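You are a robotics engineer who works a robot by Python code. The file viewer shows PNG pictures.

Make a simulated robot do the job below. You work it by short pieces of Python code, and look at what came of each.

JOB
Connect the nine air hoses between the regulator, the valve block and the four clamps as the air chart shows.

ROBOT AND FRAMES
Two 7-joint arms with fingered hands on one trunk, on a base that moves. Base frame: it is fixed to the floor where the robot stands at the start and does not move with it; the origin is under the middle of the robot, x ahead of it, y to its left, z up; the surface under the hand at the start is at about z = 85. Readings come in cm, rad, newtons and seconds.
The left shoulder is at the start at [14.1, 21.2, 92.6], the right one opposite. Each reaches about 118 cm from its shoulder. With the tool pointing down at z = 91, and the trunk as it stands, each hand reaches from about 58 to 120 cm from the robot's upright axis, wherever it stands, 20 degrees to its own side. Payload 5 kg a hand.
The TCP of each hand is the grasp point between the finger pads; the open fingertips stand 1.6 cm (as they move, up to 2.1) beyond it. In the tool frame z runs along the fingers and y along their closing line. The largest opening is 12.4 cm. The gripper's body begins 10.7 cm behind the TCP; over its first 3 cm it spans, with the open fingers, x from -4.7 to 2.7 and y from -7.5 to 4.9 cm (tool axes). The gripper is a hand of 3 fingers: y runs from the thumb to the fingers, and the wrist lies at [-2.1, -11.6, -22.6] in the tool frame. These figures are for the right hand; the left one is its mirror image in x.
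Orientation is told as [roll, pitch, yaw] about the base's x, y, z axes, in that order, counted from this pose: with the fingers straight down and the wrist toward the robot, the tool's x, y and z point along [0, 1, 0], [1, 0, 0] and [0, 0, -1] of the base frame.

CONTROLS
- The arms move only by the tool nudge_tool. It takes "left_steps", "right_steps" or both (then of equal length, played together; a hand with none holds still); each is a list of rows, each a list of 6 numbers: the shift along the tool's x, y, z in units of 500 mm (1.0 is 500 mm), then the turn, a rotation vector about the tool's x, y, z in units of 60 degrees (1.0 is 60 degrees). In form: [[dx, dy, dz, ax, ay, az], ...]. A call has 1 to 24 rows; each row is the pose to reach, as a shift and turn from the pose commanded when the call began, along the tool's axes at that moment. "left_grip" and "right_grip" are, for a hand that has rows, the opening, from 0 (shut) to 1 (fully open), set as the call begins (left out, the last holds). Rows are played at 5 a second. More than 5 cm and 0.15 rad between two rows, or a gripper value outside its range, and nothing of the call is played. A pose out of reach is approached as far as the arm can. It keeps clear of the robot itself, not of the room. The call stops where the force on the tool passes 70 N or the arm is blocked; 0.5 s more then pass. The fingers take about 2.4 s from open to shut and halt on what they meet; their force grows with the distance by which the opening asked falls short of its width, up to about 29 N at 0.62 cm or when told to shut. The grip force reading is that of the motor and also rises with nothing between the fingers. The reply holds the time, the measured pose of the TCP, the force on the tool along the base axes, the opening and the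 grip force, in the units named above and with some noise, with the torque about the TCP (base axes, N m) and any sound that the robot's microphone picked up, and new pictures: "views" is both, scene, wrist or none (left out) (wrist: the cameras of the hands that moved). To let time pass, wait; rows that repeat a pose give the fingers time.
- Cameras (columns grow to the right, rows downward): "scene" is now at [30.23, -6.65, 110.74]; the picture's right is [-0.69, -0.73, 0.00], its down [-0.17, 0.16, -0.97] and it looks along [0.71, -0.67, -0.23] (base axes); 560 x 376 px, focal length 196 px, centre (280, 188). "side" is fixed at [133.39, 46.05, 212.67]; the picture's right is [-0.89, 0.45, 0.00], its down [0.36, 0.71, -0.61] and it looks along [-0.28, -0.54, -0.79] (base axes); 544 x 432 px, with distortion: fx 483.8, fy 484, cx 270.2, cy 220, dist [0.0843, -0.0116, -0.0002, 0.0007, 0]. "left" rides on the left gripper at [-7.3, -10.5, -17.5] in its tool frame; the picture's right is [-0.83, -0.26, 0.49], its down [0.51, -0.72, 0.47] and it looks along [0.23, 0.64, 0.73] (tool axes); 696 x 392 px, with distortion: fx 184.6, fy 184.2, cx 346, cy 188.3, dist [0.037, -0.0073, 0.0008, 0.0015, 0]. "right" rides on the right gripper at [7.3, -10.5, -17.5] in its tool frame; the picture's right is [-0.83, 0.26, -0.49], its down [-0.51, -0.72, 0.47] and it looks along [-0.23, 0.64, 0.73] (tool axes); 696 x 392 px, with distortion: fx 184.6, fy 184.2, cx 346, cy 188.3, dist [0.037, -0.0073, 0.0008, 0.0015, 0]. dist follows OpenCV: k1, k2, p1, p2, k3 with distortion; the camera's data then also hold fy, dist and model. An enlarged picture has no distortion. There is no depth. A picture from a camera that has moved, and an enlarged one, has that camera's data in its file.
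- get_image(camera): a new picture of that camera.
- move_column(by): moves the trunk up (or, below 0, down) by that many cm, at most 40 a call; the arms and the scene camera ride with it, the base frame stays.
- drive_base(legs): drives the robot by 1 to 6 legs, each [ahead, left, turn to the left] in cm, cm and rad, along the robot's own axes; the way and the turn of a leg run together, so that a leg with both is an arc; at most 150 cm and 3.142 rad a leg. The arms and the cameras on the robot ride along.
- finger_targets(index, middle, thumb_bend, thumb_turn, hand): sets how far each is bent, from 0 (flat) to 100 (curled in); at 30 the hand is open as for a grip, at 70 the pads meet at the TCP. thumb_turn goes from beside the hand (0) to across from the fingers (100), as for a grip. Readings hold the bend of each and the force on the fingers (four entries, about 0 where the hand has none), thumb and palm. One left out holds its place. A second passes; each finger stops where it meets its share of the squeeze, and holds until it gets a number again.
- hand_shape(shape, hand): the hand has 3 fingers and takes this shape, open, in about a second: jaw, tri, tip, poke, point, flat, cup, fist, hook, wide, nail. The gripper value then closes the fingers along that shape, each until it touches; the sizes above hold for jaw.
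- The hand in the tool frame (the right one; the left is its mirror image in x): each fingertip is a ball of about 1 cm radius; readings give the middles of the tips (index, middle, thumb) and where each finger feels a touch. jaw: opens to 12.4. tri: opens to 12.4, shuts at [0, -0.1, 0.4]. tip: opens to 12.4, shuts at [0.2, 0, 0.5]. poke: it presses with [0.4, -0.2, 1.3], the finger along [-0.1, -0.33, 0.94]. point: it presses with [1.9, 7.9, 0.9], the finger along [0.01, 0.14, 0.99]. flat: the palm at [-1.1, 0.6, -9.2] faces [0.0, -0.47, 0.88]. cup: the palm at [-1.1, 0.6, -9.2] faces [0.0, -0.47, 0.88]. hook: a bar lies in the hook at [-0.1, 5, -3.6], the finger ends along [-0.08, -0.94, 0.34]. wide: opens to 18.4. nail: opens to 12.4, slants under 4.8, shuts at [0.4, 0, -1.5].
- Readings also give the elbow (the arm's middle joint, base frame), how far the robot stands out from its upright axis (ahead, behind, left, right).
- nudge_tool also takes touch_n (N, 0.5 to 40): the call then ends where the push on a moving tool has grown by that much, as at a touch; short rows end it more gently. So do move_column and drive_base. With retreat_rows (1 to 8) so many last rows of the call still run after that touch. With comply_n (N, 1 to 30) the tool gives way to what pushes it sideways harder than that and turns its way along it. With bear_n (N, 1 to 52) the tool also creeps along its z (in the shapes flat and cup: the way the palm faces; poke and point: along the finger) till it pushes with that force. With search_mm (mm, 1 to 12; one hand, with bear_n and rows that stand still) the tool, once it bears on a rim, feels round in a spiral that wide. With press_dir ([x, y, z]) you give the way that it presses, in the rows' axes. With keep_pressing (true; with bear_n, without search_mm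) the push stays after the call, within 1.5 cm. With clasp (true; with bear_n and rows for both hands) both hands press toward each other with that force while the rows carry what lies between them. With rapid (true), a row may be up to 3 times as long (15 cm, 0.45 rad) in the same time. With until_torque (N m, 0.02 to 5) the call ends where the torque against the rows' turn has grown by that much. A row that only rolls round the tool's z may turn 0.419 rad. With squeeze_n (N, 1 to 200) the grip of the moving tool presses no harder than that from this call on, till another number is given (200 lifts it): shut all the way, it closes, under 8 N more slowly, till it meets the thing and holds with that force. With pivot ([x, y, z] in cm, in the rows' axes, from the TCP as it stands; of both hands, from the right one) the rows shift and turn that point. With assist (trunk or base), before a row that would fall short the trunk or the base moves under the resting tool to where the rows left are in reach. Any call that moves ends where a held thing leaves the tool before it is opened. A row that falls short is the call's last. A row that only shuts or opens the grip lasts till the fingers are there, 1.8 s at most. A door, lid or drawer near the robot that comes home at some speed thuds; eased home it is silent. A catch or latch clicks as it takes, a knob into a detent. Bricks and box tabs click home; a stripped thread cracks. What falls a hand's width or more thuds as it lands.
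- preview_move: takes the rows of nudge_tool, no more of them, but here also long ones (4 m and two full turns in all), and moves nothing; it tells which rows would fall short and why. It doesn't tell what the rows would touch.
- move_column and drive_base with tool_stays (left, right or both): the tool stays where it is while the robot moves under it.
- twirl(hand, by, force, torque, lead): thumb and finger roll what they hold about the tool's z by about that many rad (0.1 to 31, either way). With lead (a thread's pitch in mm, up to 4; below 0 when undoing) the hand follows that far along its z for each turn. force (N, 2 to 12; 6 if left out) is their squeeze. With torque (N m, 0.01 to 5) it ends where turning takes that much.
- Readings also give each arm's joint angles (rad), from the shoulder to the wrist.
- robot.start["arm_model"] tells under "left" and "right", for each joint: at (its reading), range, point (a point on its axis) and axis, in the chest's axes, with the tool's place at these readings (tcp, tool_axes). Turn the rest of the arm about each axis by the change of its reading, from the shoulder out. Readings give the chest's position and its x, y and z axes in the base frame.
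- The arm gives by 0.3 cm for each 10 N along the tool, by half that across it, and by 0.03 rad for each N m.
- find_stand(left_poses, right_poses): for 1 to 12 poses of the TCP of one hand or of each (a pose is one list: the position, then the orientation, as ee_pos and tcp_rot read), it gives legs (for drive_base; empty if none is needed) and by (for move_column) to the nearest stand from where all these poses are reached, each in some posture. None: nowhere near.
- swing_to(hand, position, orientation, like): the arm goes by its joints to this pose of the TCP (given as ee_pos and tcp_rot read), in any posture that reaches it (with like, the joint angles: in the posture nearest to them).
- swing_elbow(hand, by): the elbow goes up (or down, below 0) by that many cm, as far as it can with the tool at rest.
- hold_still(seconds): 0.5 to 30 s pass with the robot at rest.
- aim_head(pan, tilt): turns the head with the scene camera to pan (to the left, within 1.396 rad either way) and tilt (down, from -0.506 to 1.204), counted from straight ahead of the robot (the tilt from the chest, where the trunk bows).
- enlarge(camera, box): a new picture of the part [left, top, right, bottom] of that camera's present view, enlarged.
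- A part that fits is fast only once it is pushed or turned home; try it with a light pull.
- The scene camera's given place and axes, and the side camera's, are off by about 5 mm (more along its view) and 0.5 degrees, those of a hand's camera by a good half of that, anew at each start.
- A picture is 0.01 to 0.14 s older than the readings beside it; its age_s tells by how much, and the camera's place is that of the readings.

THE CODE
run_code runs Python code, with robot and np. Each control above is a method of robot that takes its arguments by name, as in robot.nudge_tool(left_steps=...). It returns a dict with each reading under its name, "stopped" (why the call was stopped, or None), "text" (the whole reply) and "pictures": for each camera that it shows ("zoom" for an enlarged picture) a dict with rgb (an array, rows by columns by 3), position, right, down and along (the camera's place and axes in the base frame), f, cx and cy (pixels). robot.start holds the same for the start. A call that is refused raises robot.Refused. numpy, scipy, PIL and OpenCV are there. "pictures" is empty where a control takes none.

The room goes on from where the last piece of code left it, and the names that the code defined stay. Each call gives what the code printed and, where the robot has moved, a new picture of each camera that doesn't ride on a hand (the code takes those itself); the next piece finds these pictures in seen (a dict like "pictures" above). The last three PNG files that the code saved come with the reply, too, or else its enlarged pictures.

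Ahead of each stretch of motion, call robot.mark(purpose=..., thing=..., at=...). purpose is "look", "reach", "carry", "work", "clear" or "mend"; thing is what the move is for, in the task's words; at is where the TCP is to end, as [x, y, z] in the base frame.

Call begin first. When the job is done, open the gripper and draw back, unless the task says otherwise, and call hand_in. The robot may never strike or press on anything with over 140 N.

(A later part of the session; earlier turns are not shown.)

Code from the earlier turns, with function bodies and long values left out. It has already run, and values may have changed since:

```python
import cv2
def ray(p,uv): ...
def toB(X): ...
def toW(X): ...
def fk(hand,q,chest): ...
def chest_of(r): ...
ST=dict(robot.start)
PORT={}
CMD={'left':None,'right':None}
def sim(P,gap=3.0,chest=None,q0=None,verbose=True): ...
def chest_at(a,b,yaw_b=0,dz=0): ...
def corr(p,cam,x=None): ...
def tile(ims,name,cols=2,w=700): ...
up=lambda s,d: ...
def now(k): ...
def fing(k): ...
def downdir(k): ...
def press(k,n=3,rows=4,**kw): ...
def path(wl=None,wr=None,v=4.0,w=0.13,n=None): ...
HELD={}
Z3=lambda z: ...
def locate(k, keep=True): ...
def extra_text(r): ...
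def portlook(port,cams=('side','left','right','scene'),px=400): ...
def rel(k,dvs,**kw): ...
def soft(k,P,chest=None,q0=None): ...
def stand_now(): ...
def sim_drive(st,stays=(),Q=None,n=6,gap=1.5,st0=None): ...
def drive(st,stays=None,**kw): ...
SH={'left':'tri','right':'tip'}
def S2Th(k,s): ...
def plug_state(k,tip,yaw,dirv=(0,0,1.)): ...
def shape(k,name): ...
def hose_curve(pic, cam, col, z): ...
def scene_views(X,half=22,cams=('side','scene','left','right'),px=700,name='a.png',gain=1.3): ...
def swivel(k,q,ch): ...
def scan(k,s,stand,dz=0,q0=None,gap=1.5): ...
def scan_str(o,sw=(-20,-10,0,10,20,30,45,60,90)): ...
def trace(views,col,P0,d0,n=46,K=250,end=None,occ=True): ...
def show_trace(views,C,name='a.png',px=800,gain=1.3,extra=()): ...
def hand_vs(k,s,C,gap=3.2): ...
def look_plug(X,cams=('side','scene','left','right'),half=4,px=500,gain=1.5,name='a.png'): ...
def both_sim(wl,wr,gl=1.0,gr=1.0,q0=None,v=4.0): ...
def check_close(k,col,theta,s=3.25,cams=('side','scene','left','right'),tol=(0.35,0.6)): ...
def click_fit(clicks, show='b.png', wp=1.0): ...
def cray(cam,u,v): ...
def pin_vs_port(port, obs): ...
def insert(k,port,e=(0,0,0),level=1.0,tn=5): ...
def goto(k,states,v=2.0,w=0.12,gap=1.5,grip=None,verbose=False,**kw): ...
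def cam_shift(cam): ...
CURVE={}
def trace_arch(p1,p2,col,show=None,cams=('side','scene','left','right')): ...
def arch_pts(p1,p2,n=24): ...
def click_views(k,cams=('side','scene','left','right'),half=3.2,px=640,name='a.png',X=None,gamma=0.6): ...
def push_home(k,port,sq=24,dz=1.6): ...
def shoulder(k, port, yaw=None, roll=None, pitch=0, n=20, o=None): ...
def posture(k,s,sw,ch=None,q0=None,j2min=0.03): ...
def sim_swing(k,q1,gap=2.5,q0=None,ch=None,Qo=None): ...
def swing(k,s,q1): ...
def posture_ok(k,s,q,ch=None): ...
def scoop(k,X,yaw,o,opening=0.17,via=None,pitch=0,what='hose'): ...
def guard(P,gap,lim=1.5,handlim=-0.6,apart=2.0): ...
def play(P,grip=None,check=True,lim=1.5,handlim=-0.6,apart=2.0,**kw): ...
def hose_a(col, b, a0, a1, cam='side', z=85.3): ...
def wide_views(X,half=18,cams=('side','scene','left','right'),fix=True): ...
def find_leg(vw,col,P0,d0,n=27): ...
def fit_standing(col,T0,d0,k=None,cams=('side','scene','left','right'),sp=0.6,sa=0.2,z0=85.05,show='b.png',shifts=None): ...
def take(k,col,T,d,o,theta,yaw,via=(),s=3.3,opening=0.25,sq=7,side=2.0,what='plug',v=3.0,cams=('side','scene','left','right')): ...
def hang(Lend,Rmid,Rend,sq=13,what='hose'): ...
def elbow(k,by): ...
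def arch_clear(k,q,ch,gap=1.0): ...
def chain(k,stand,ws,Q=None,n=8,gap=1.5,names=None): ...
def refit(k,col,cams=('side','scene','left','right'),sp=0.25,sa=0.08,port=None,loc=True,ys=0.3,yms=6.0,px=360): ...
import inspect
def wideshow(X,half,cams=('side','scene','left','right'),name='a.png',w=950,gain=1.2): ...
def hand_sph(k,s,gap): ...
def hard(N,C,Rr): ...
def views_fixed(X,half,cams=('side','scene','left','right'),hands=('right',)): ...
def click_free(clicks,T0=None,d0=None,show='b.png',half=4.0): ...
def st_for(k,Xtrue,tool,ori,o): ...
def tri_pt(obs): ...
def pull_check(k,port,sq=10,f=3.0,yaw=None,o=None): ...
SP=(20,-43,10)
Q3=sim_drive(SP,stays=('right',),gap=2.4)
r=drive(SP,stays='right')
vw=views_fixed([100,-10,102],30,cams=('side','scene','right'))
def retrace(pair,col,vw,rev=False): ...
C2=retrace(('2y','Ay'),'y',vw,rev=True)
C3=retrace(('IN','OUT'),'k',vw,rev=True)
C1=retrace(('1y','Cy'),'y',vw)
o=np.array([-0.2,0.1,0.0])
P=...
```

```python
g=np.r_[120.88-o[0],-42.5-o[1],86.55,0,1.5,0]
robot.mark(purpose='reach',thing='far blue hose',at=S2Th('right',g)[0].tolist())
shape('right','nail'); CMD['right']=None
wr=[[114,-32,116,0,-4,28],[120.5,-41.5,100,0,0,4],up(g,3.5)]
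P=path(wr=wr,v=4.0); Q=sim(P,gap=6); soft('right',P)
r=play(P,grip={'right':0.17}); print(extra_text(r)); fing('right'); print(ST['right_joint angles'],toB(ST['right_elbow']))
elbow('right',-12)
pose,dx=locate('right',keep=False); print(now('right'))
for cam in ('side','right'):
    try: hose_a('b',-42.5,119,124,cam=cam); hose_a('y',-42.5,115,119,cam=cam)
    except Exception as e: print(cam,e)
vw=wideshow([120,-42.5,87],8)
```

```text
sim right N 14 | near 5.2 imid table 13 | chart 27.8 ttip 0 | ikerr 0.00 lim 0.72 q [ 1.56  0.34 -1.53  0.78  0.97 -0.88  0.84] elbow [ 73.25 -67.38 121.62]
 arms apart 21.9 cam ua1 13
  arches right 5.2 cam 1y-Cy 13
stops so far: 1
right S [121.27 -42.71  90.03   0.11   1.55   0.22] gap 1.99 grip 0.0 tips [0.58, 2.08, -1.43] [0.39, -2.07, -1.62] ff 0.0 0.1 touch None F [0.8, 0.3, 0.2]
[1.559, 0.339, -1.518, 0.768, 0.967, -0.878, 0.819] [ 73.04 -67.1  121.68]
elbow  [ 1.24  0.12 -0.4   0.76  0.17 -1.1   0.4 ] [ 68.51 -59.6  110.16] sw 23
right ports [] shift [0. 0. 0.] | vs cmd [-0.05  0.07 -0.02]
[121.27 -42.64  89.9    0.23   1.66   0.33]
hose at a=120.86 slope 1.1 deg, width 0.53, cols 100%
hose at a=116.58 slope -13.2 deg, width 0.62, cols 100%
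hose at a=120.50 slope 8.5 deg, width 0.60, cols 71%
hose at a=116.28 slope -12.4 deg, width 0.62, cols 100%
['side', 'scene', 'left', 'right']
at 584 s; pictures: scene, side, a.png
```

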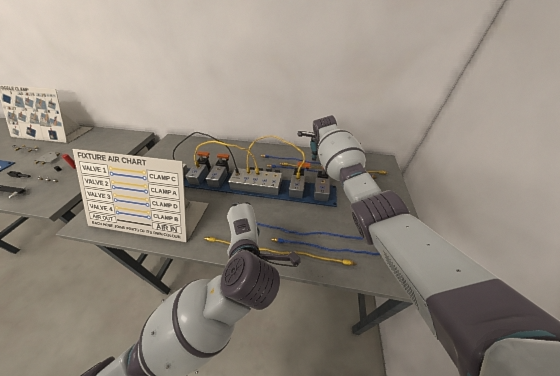

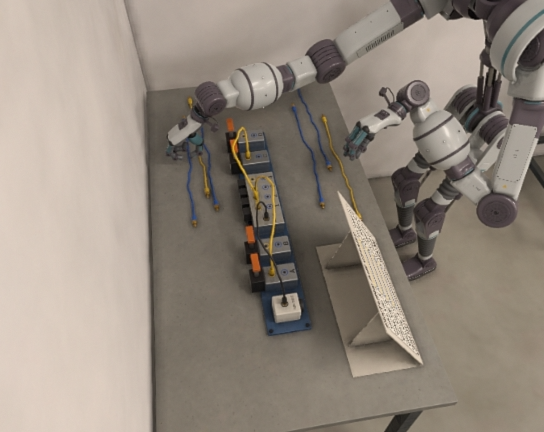

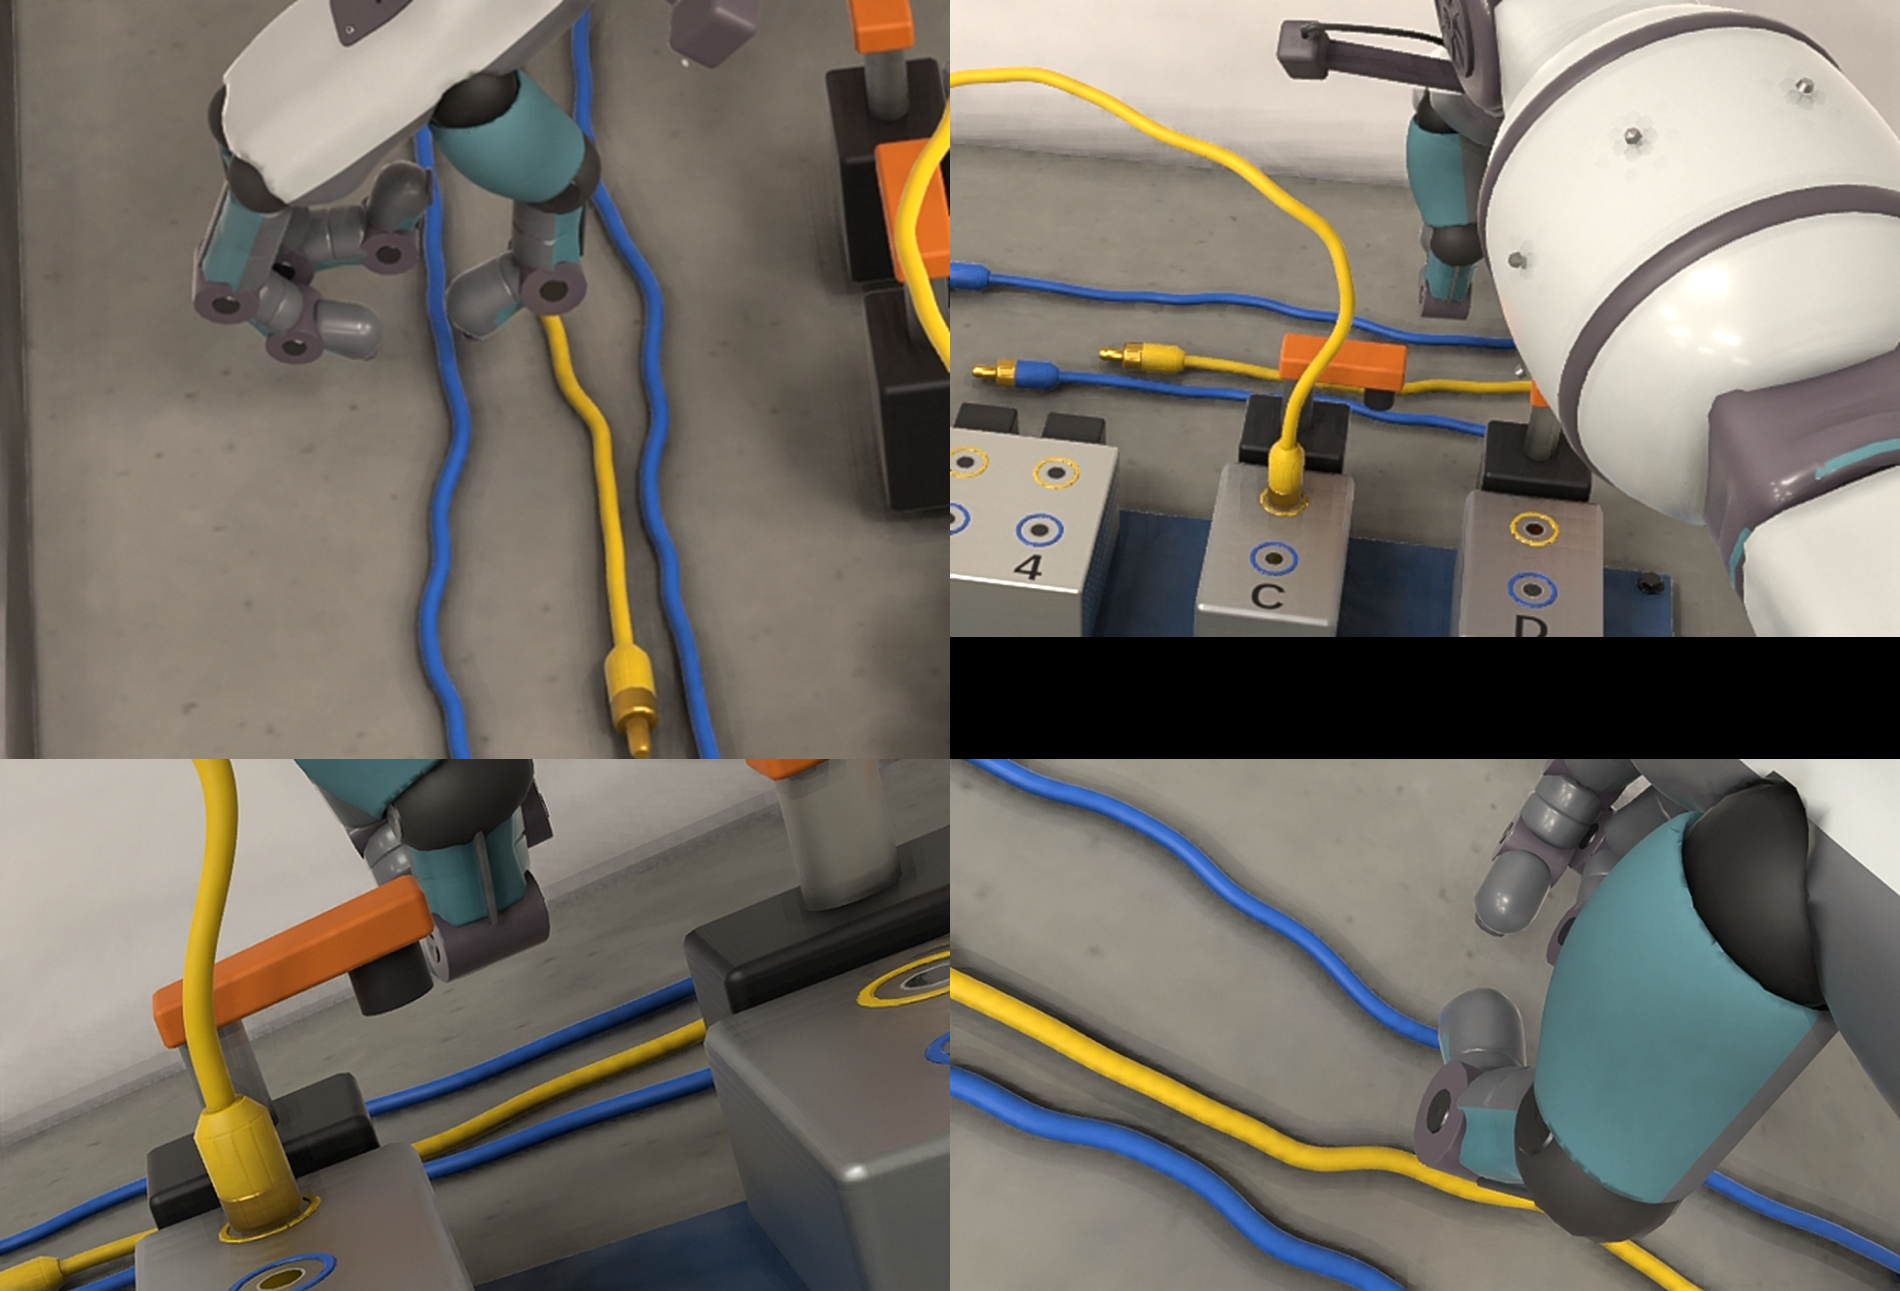

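```python
g=np.array([120.55,-42.7,86.55,0,1.2,0.])
P=path(wr=[g+np.array([0.1,0,1.5,0,0,0]),g],v=2.5); sim(P,gap=2.1)
r=play(P); fing('right'); r=press('right',n=3,rows=2); fing('right')
r=press('right',n=3,rows=4,squeeze_n=5,right_grip=0.0); fing('right'); print(ST['right_finger forces'],ST['right_fingertips'])
robot.mark(purpose='carry',thing='blue hose',at=toW(np.array([84.8,-37,109.4])).tolist())
r=rel('right',[Z3(z) for z in (0.8,1.6,2.4,3.4,4.6)]); fing('right')
vw=wideshow([120,-42.5,87],8)
```

```text
sim right N 4 | near 1.8 imid table 3 | chart 44.4 cam 1 | ikerr 0.00 lim 0.52 q [ 1.2   0.12 -0.41  0.76  0.15 -1.05  0.42] elbow [ 67.65 -59.68 108.42]
 arms apart 12.6 cam el2 2
right S [120.36 -42.71  86.71   0.17   1.03  -0.07] gap 1.98 grip 0.1 tips [0.58, 2.08, -1.43] [0.39, -2.07, -1.62] ff 0.0 0.0 touch None F [-0.5, -0.4, 0.0]
right S [120.59 -42.66  86.51   0.17   1.03  -0.07] gap 1.98 grip 0.1 tips [0.58, 2.08, -1.43] [0.39, -2.07, -1.62] ff 0.0 0.1 touch None F [0.02, -0.1, 0.02]
right S [120.46 -42.63  86.45   0.17   1.03  -0.19] gap 0.02 grip 5.0 tips [0.65, 0.7, -1.37] [0.28, -0.88, -1.61] ff 0.0 0.0 touch None F [0.16, -0.74, 2.87]
[0.0, 0.0, 0.0, 0.0, 0.0, 0.0] [[0.65, 0.7, -1.37], [-1.28, -0.35, -6.27], [0.28, -0.88, -1.61]]
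  > stops so far: 1
right S [120.61 -42.65  90.92   0.11   1.15  -0.36] gap 0.02 grip 5.3 tips [0.68, 0.58, -1.46] [0.31, -0.79, -1.74] ff 0.0 0.1 touch None F [0.4, -0.3, 0.5]
['side', 'scene', 'left', 'right']
at 589 s; pictures: scene, side, a.png
```

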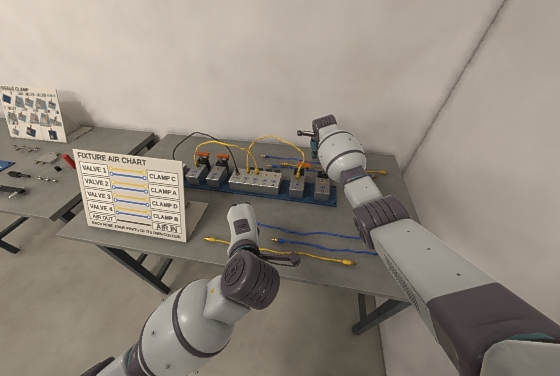

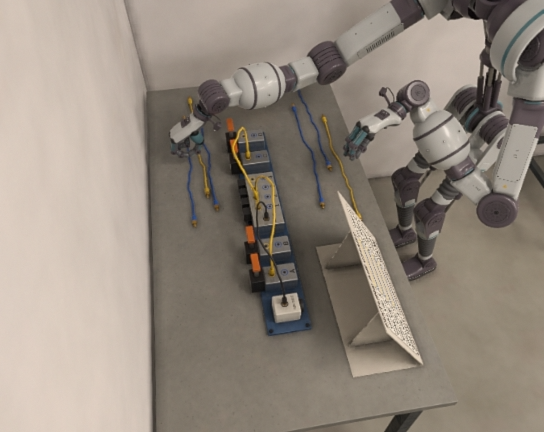

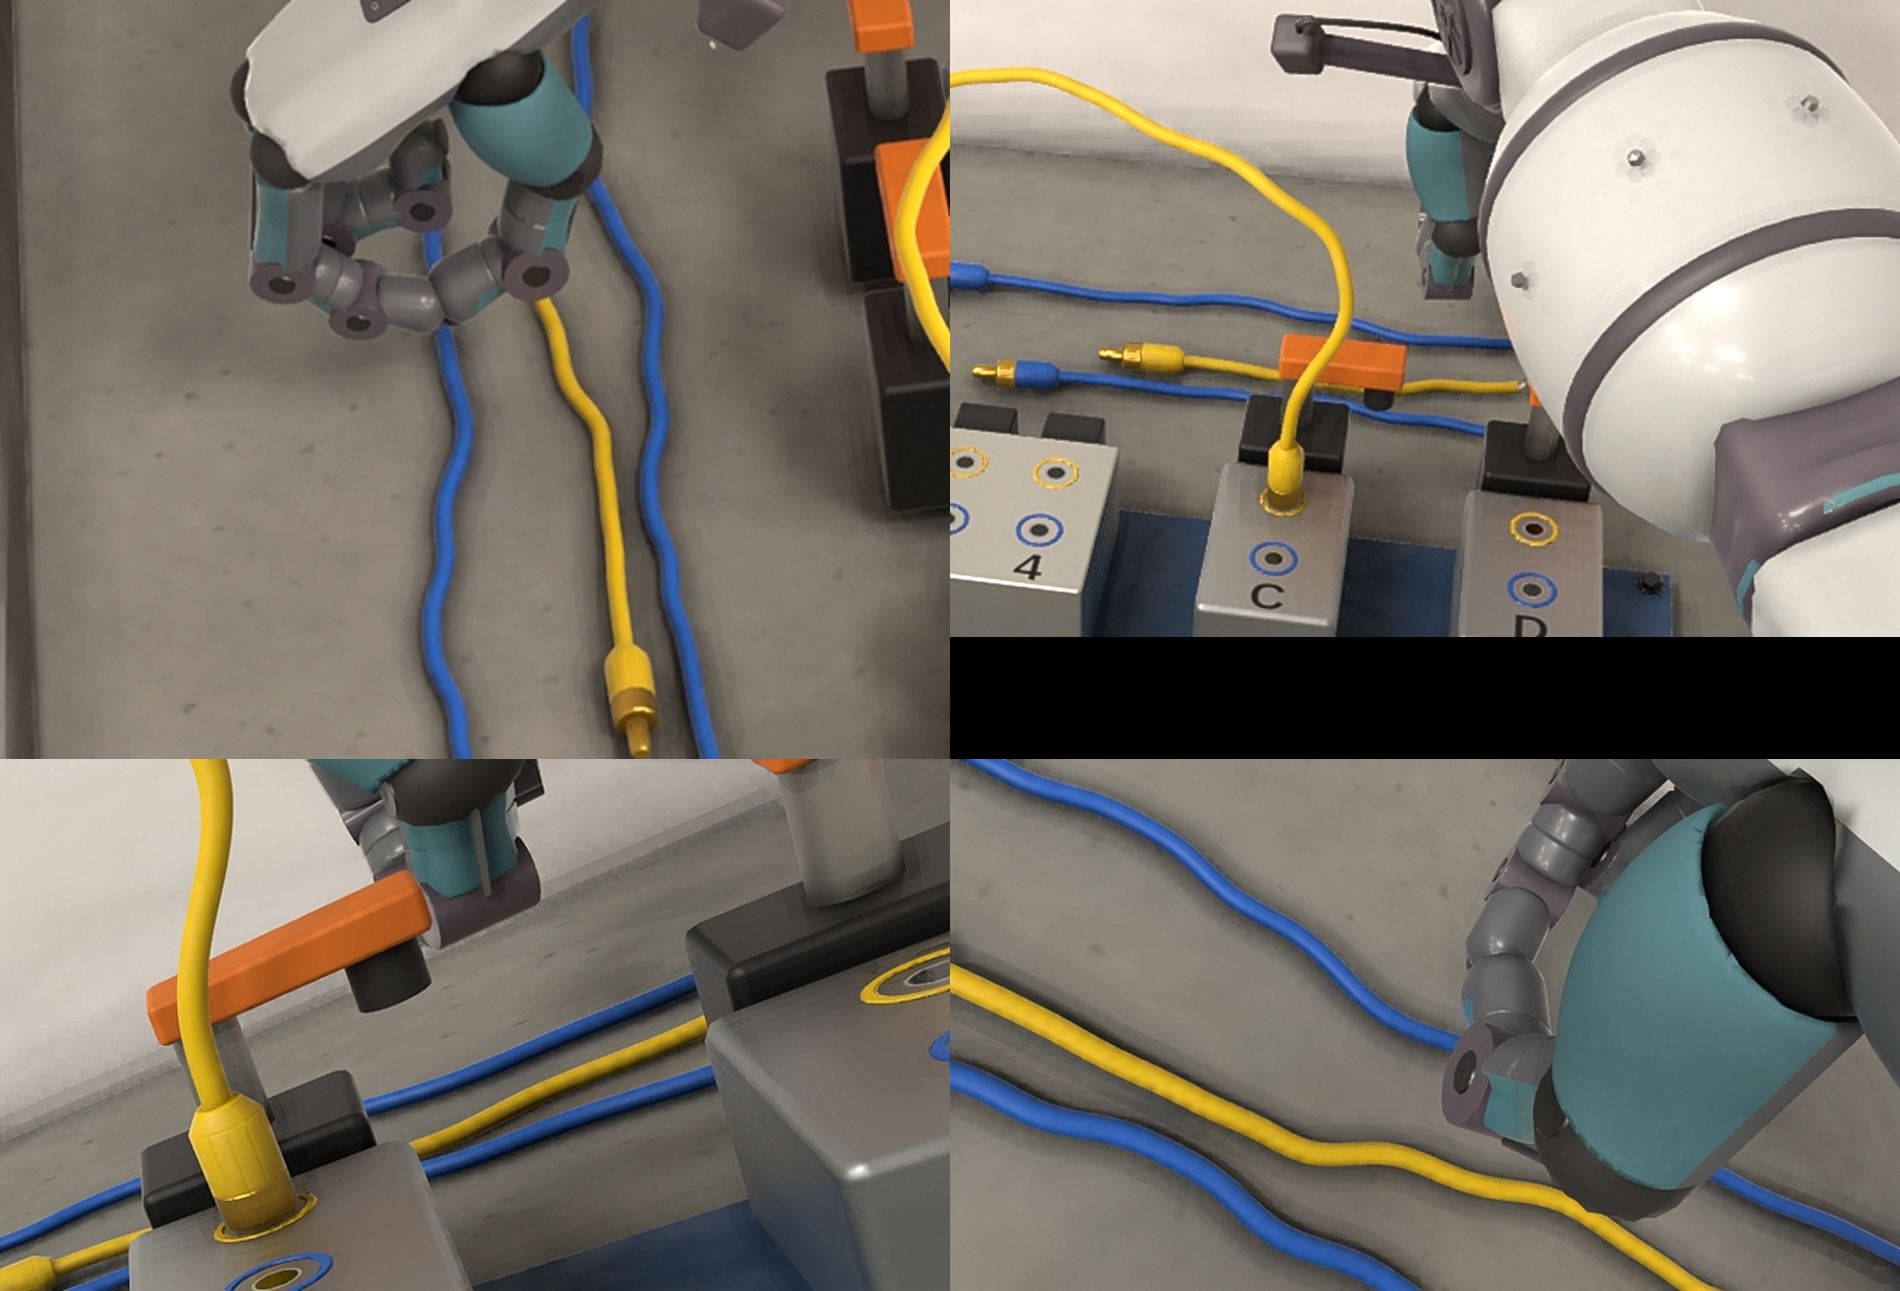

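```python
robot.mark(purpose='mend',thing='far blue hose',at=S2Th('right',g)[0].tolist())
g=np.array([120.5,-42.7,86.3,0,1.0,0.])
P=path(wr=[g+np.array([0,0,1.8,0,0,0]),g],v=1.6)
r=play(P,grip={'right':0.15}); fing('right')
r=press('right',n=4,rows=3); fing('right'); print(ST['right_finger forces'],ST['right_fingertips'])
vw=wideshow([120,-42.5,86],5,cams=('side','right'))
```

```text
right S [120.36 -42.67  86.08  -0.4    1.03   0.33] gap 1.77 grip 0.1 tips [0.49, 1.89, -1.43] [0.27, -2.06, -1.56] ff 0.4 0.1 touch [[1.04, 1.3, -0.35], None, None] F [-0.9, -0.3, 0.9]
right S [120.45 -42.73  86.04  -0.34   0.92   0.27] gap 1.89 grip 0.1 tips [0.52, 1.85, -1.44] [0.27, -2.06, -1.56] ff 3.1 0.0 touch [[1.0, 1.32, -0.52], None, None] F [0.24, -0.09, 2.23]
[3.1, 0.0, 0.0, 0.0, 0.0, 0.0] [[0.52, 1.85, -1.44], [-1.31, -0.59, -5.7], [0.27, -2.06, -1.56]]
['side', 'right']
at 592 s; pictures: scene, side, a.png
```

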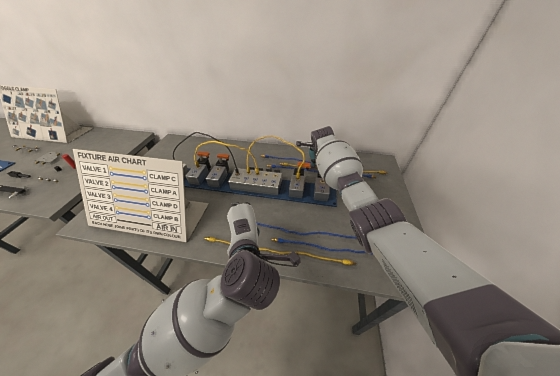

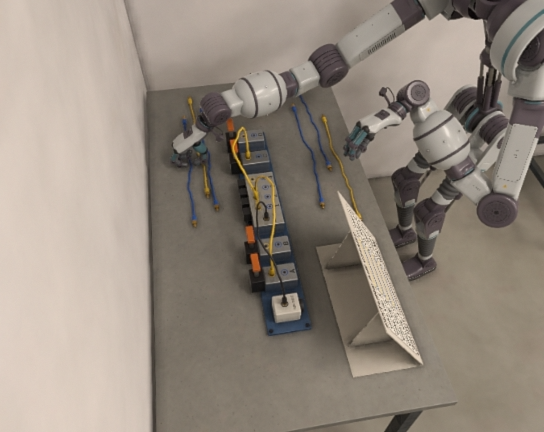

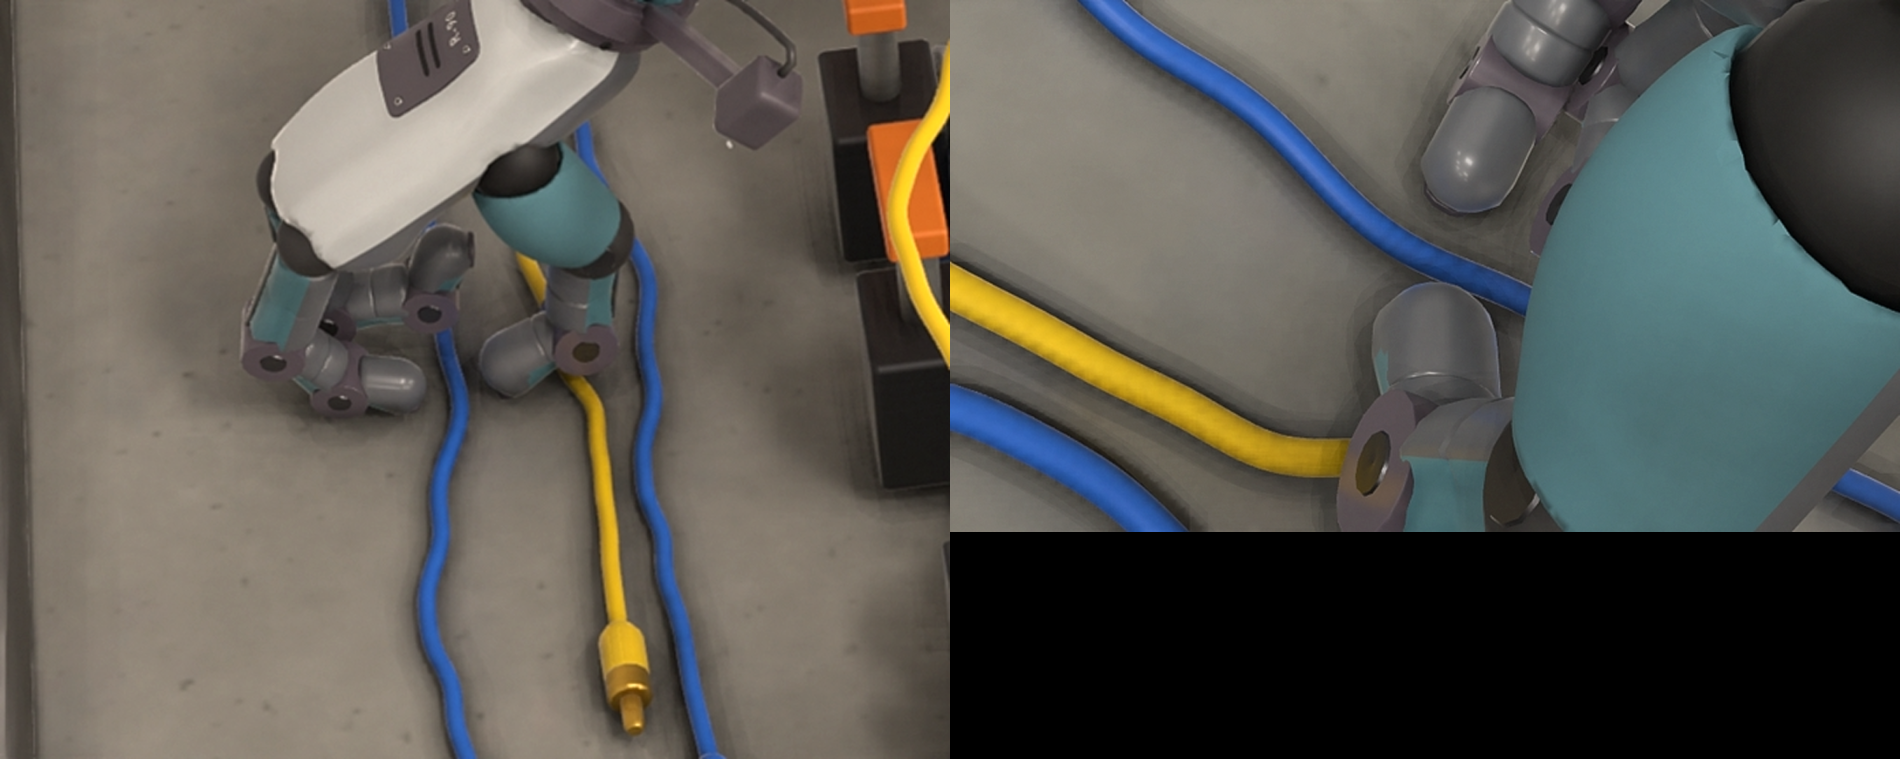

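```python
s=now('right'); s2=s.copy(); s2[4]=-1.0
Pq=[S2Th('right',s2)]*4
r=play({'right':Pq},grip={'right':0.0},check=False,bear_n=3.5,press_dir=downdir('right'),squeeze_n=5); CMD['right']=None; fing('right'); print(ST['right_finger forces'],ST['right_fingertips'])
robot.mark(purpose='carry',thing='blue hose',at=toW(np.array([84.8,-37,109.4])).tolist())
r=rel('right',[Z3(z) for z in (0.8,1.6,2.4,3.4,4.6)]); fing('right')
vw=wideshow([120,-42.5,88],6,cams=('side','right'))
```

```text
right S [120.43 -42.66  86.17  -0.4   -1.15   0.04] gap 0.02 grip 4.9 tips [0.59, 0.73, -1.29] [0.24, -1.16, -1.56] ff 3.4 0.0 touch [[1.08, 0.08, -0.37], None, None] F [-0.58, 0.35, 3.86]
[3.4, 0.0, 0.0, 0.0, 0.0, 0.0] [[0.59, 0.73, -1.29], [-1.31, -0.59, -5.7], [0.24, -1.16, -1.56]]
  > stops so far: 1
right S [120.29 -42.61  90.56  -0.4   -1.03   0.16] gap 0.02 grip 4.4 tips [0.68, 0.66, -1.4] [0.29, -1.23, -1.63] ff 0.1 0.0 touch None F [1.0, 0.3, -0.9]
['side', 'right']
at 596 s; pictures: scene, side, a.png
```

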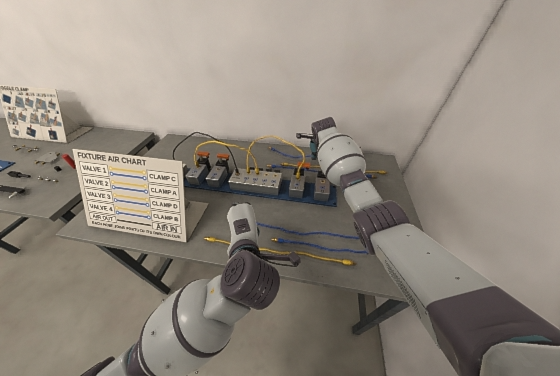

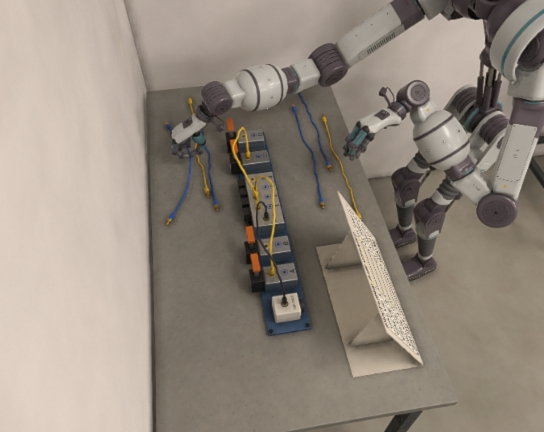

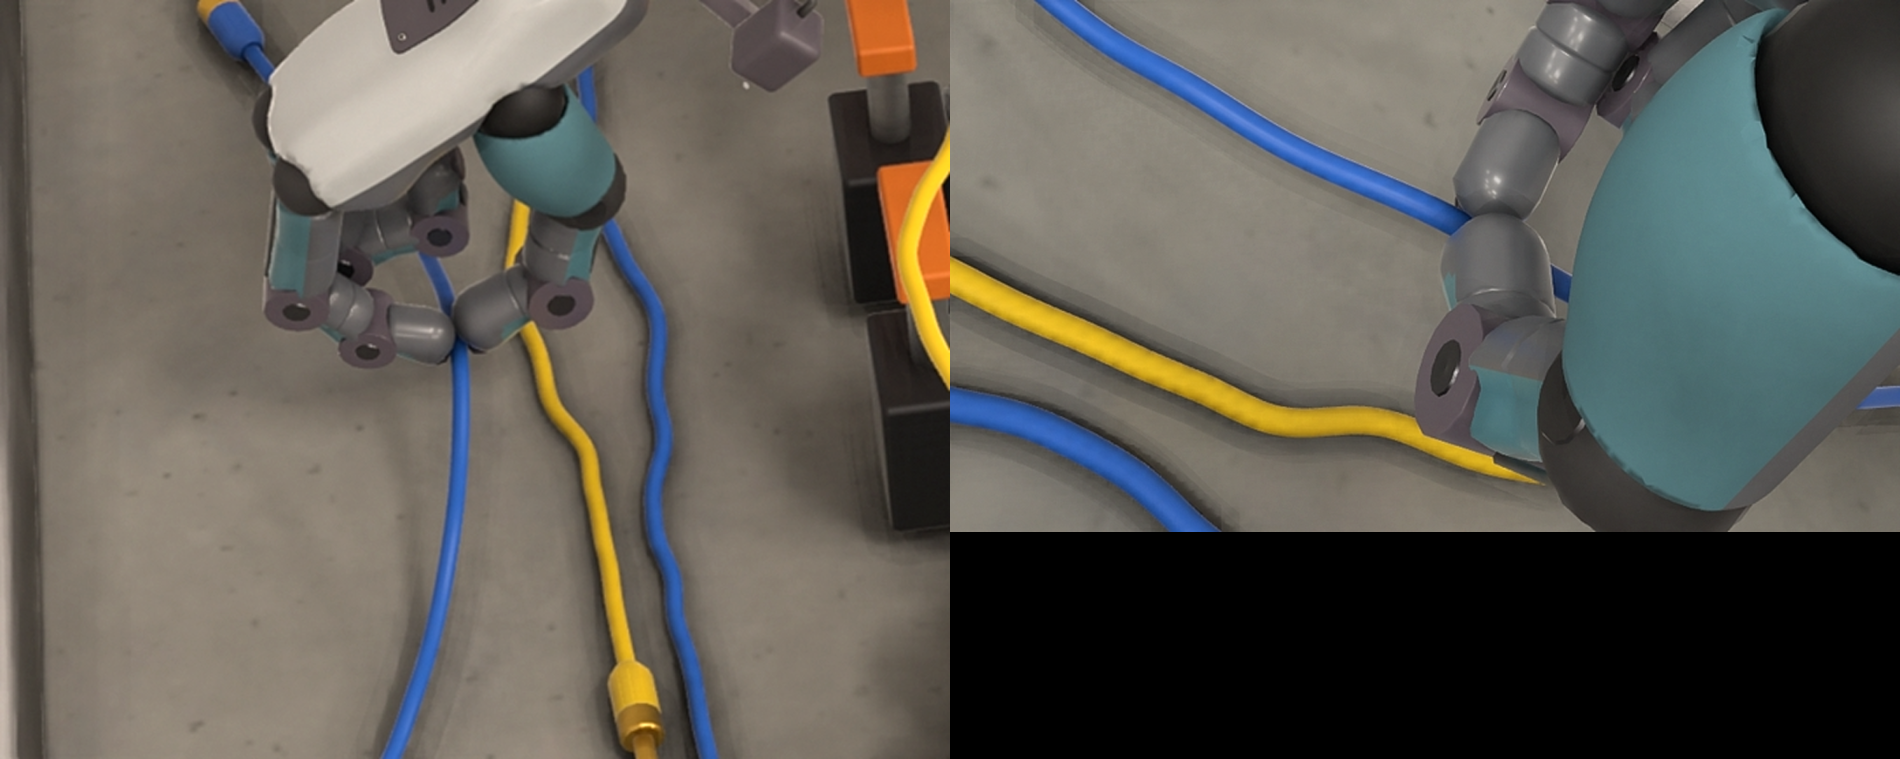

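```python
wr=[[120.5,-43.5,103,0,-2,0],[119,-48,118,0,-7,0],[114,-52.5,128,0,-12,0]]
P=path(wr=wr,v=3.2); Q=sim(P,gap=0.5)
q=chain('right',stand_now(),[[100,-53,129,0,-14,0],[89,-47,124,0,-13,0],[85,-38.5,114,0,-10,0],[84.8,-37,109.4,0,-8,0]],Q=Q)
r=play(P); print(extra_text(r)); fing('right'); print(ST['right_joint angles'],toB(ST['right_elbow']))
vw=wideshow([114,-52,115],22,cams=('side','scene','left','right'))
```

```text
sim right N 14 | near 6.8 imid table 0 | chart 43.3 cam 0 | ikerr 0.00 lim 0.37 q [ 1.33  0.32 -0.28  1.49  0.23 -1.64  0.35] elbow [ 70.6  -69.2  114.77]
 arms apart 13.3 cam el2 0
   r [100 -53 129   0 -14   0] near 13.1 el1 wallR | chart 53.5 | e0.0 lim0.12 q [ 1.18  0.37  1.93 -1.89] el [ 67 -72 109] 
   r [ 89 -47 124   0 -13   0] near 7.7 el1 wallR | chart 46.1 | e0.0 lim0.02 q [ 1.14  0.51  2.2  -1.99] el [ 65 -78 109] 
   r [ 85 -38 114   0 -10   0] near 8.3 el1 wallR | chart 34.9 | e0.0 lim0.02 q [ 1.03  0.41  2.2  -1.98] el [ 63 -74 104] 
   r [ 85 -37 109   0  -8   0] near 7.7 el2 table | chart 31.8 | e0.0 lim0.03 q [ 0.98  0.4   2.17 -1.93] el [ 61 -73 102] 
stops so far: 1
right S [114.06 -52.54 127.95   0.17 -12.09   0.04] gap 0.02 grip 5.0 tips [0.68, 0.66, -1.4] [0.29, -1.23, -1.63] ff 0.1 0.0 touch None F [0.4, -0.6, 0.3]
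[1.323, 0.314, -0.271, 1.484, 0.229, -1.637, 0.34] [ 70.62 -69.04 114.54]
['side', 'scene', 'right']
at 601 s; pictures: scene, side, a.png
```

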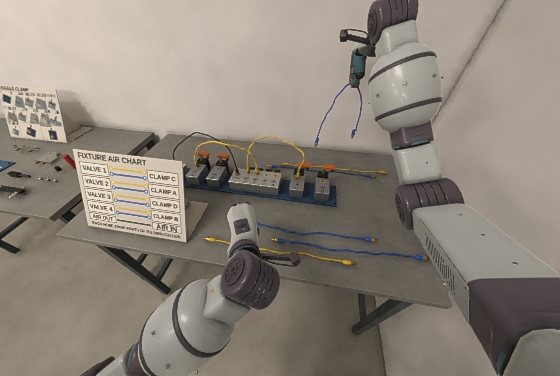

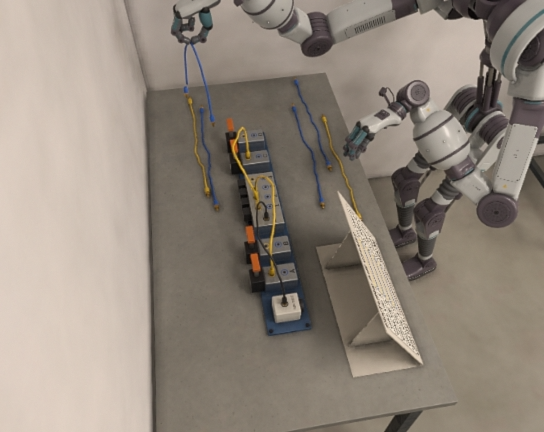

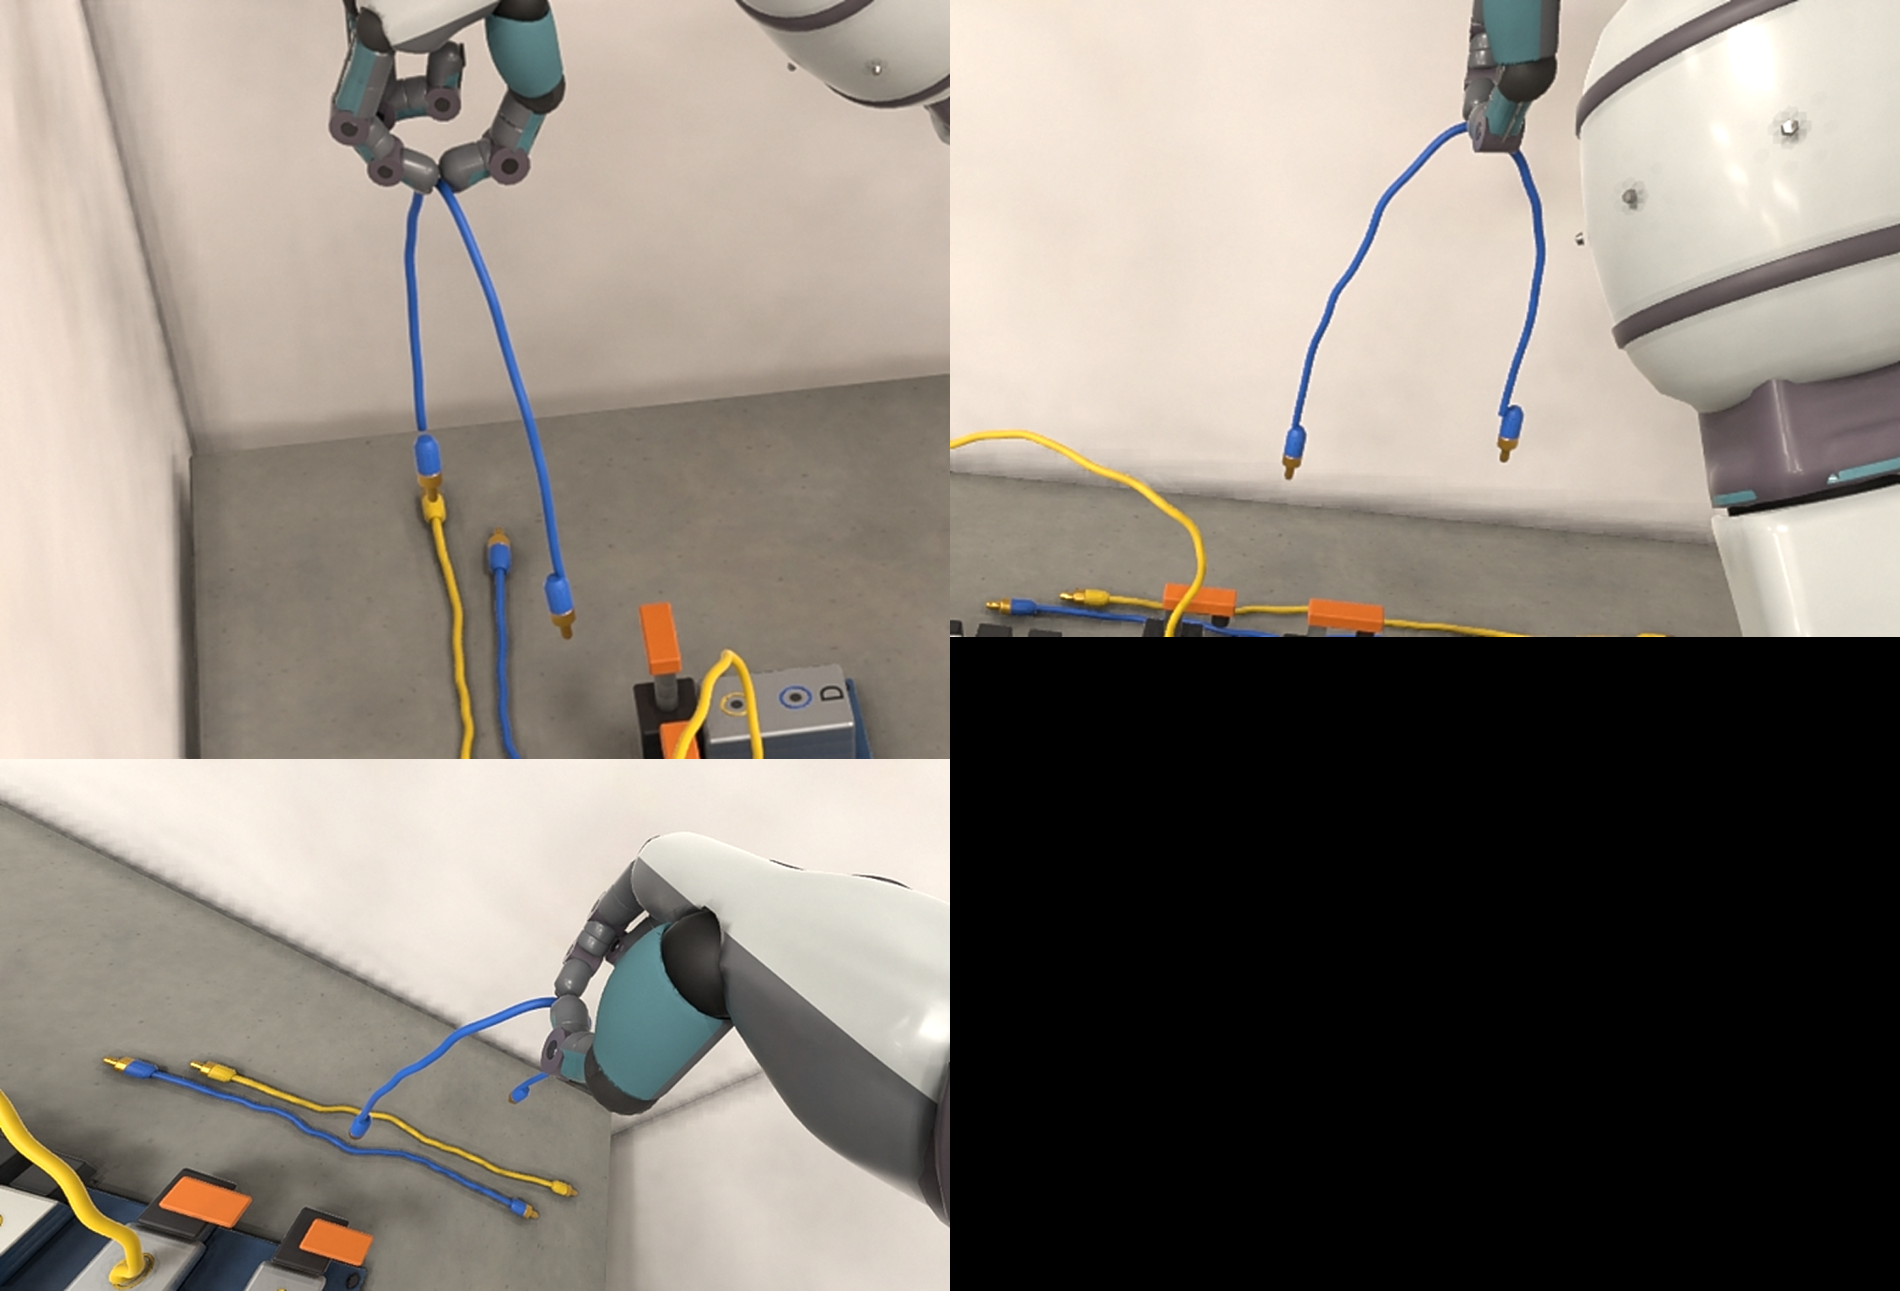

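```python
def wray(vw,cam,u,v,w=950):
    z=dict(vw)[cam]; sc=w/z['rgb'].shape[1]; o_,vv=ray(corr(z,cam),np.array([u,v])/sc); return toB(o_),toB(vv)
def wpt(vw,obs,w=950):
    A=np.zeros((3,3)); b=np.zeros(3); rays=[]
    for cam,u,v in obs:
        o_,vv=wray(vw,cam,u,v,w); Pm=np.eye(3)-np.outer(vv,vv); A+=Pm; b+=Pm@o_; rays.append((o_,vv))
    X=np.linalg.solve(A,b); print('point',X,'miss',[round(float(np.linalg.norm(np.cross(X-o_,vv))),2) for o_,vv in rays]); return X
XL=wpt(vw,[('side',569,637),('scene',1288-950,478)]); XR=wpt(vw,[('side',434,500),('scene',1504-950,461)])
print(XL-now('right')[:3],XR-now('right')[:3])
sL=now('left')
wr=[[100,-53,129,0,-20,0],[88.5,-48,125,0,-24,0],[85,-38,117,0,-18,0],[85,-36,111,0,-12,0]]
wl=[sL+(np.array([71,-11.5,94,0,-12,12])-sL)*u for u in (0.4,0.8,1,1)]
P,Q=both_sim(wl,wr,gl=2.2,gr=0.5,v=3.2)
```

```text
point [110.85 -43.85 102.79] miss [0.73, 0.73]
point [117.88 -60.5  101.34] miss [1.09, 1.09]
[ -3.21   8.69 -25.16] [  3.82  -7.96 -26.61]
 sim left N 16 | near 8.2 mprox CHART 12 | chart 8.2 mprox 12 | ikerr 0.00 lim 0.01 q [ 0.41  0.82 -0.48  2.38  0.18 -1.39  0.89] elbow [ 21.51  13.64 100.88]
 sim right N 16 | near 3.8 el2 table 15 | chart 31.4 cam 15 | ikerr 0.00 lim 0.05 q [ 0.85  0.21 -0.56  2.18 -0.08 -1.93  0.68] elbow [ 56.8  -65.54  96.46]
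 arms apart 16.9 cam cam 15
  arches left 23.2 prox 2y-Ay 12
  arches right 13.7 PIP 1y-Cy 15
at 601 s; pictures: none, as the robot has not moved
```

```python
wr=[[100,-53,129,0,-20,0],[88.5,-48,125,0,-24,-3],[86,-38,116.5,0,-18,-8],[86,-36,110.2,0,-12,-9]]
P,Q=both_sim(wl,wr,gl=3,gr=0.5,v=2.8)
robot.mark(purpose='carry',thing='blue hose',at=S2Th('right',np.array(wr[-1],float))[0].tolist())
r=play(P,grip={'left':0.25}); print(extra_text(r)); fing('right'); print(ST['right_joint angles'],toB(ST['right_elbow']))
vw=views_fixed([85,-36,97],18,hands=('left','right'))
tile([np.ascontiguousarray(np.clip(cv2.resize(np.asarray(z['rgb']),None,fx=2,fy=2,interpolation=cv2.INTER_CUBIC)*1.2,0,255).astype(np.uint8)) for c,z in vw],'a.png',cols=2,w=950); print([c for c,z in vw])
```

```text
sim left N 19 | near 8.2 mprox CHART 14 | chart 8.2 mprox 14 | ikerr 0.00 lim 0.01 q [ 0.41  0.82 -0.48  2.38  0.18 -1.39  0.89] elbow [ 21.51  13.63 100.88]
 sim right N 19 | near 3.6 el2 table 18 | chart 28.5 cam 18 | ikerr 0.00 lim 0.00 q [ 0.84  0.14 -0.56  2.13 -0.25 -1.97  0.72] elbow [ 56.04 -62.41  95.76]
 arms apart 14.8 cam fa14 18
  arches left 23.2 prox 2y-Ay 14
  arches right 12.5 PIP 1y-Cy 18
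stops so far: 1
right S [ 86.11 -36.12 110.19   0.11 -11.92  -8.78] gap 0.02 grip 5.3 tips [0.68, 0.66, -1.4] [0.29, -1.23, -1.63] ff 0.0 0.1 touch None F [0.4, 0.9, -0.8]
[0.862, 0.178, -0.588, 2.131, -0.201, -1.976, 0.766] [ 57.25 -64.19  96.65]
left ports ['Cb', '3b', '2b', '1b'] shift [-0.11  0.01 -0.08] | vs cmd [-0.2  -0.07 -0.13]
right ports ['4y', '4b', '3y', '3b', '2b', '1b'] shift [-0.04  0.06 -0.06] | vs cmd [0.02 0.2  0.01]
scene ports ['By', 'Bb', 'Ab', '3y', '3b', '2b', '1b'] shift [-0.02  0.07  0.  ]
['side', 'scene', 'left', 'right']
at 612 s; pictures: scene, side, a.png
```

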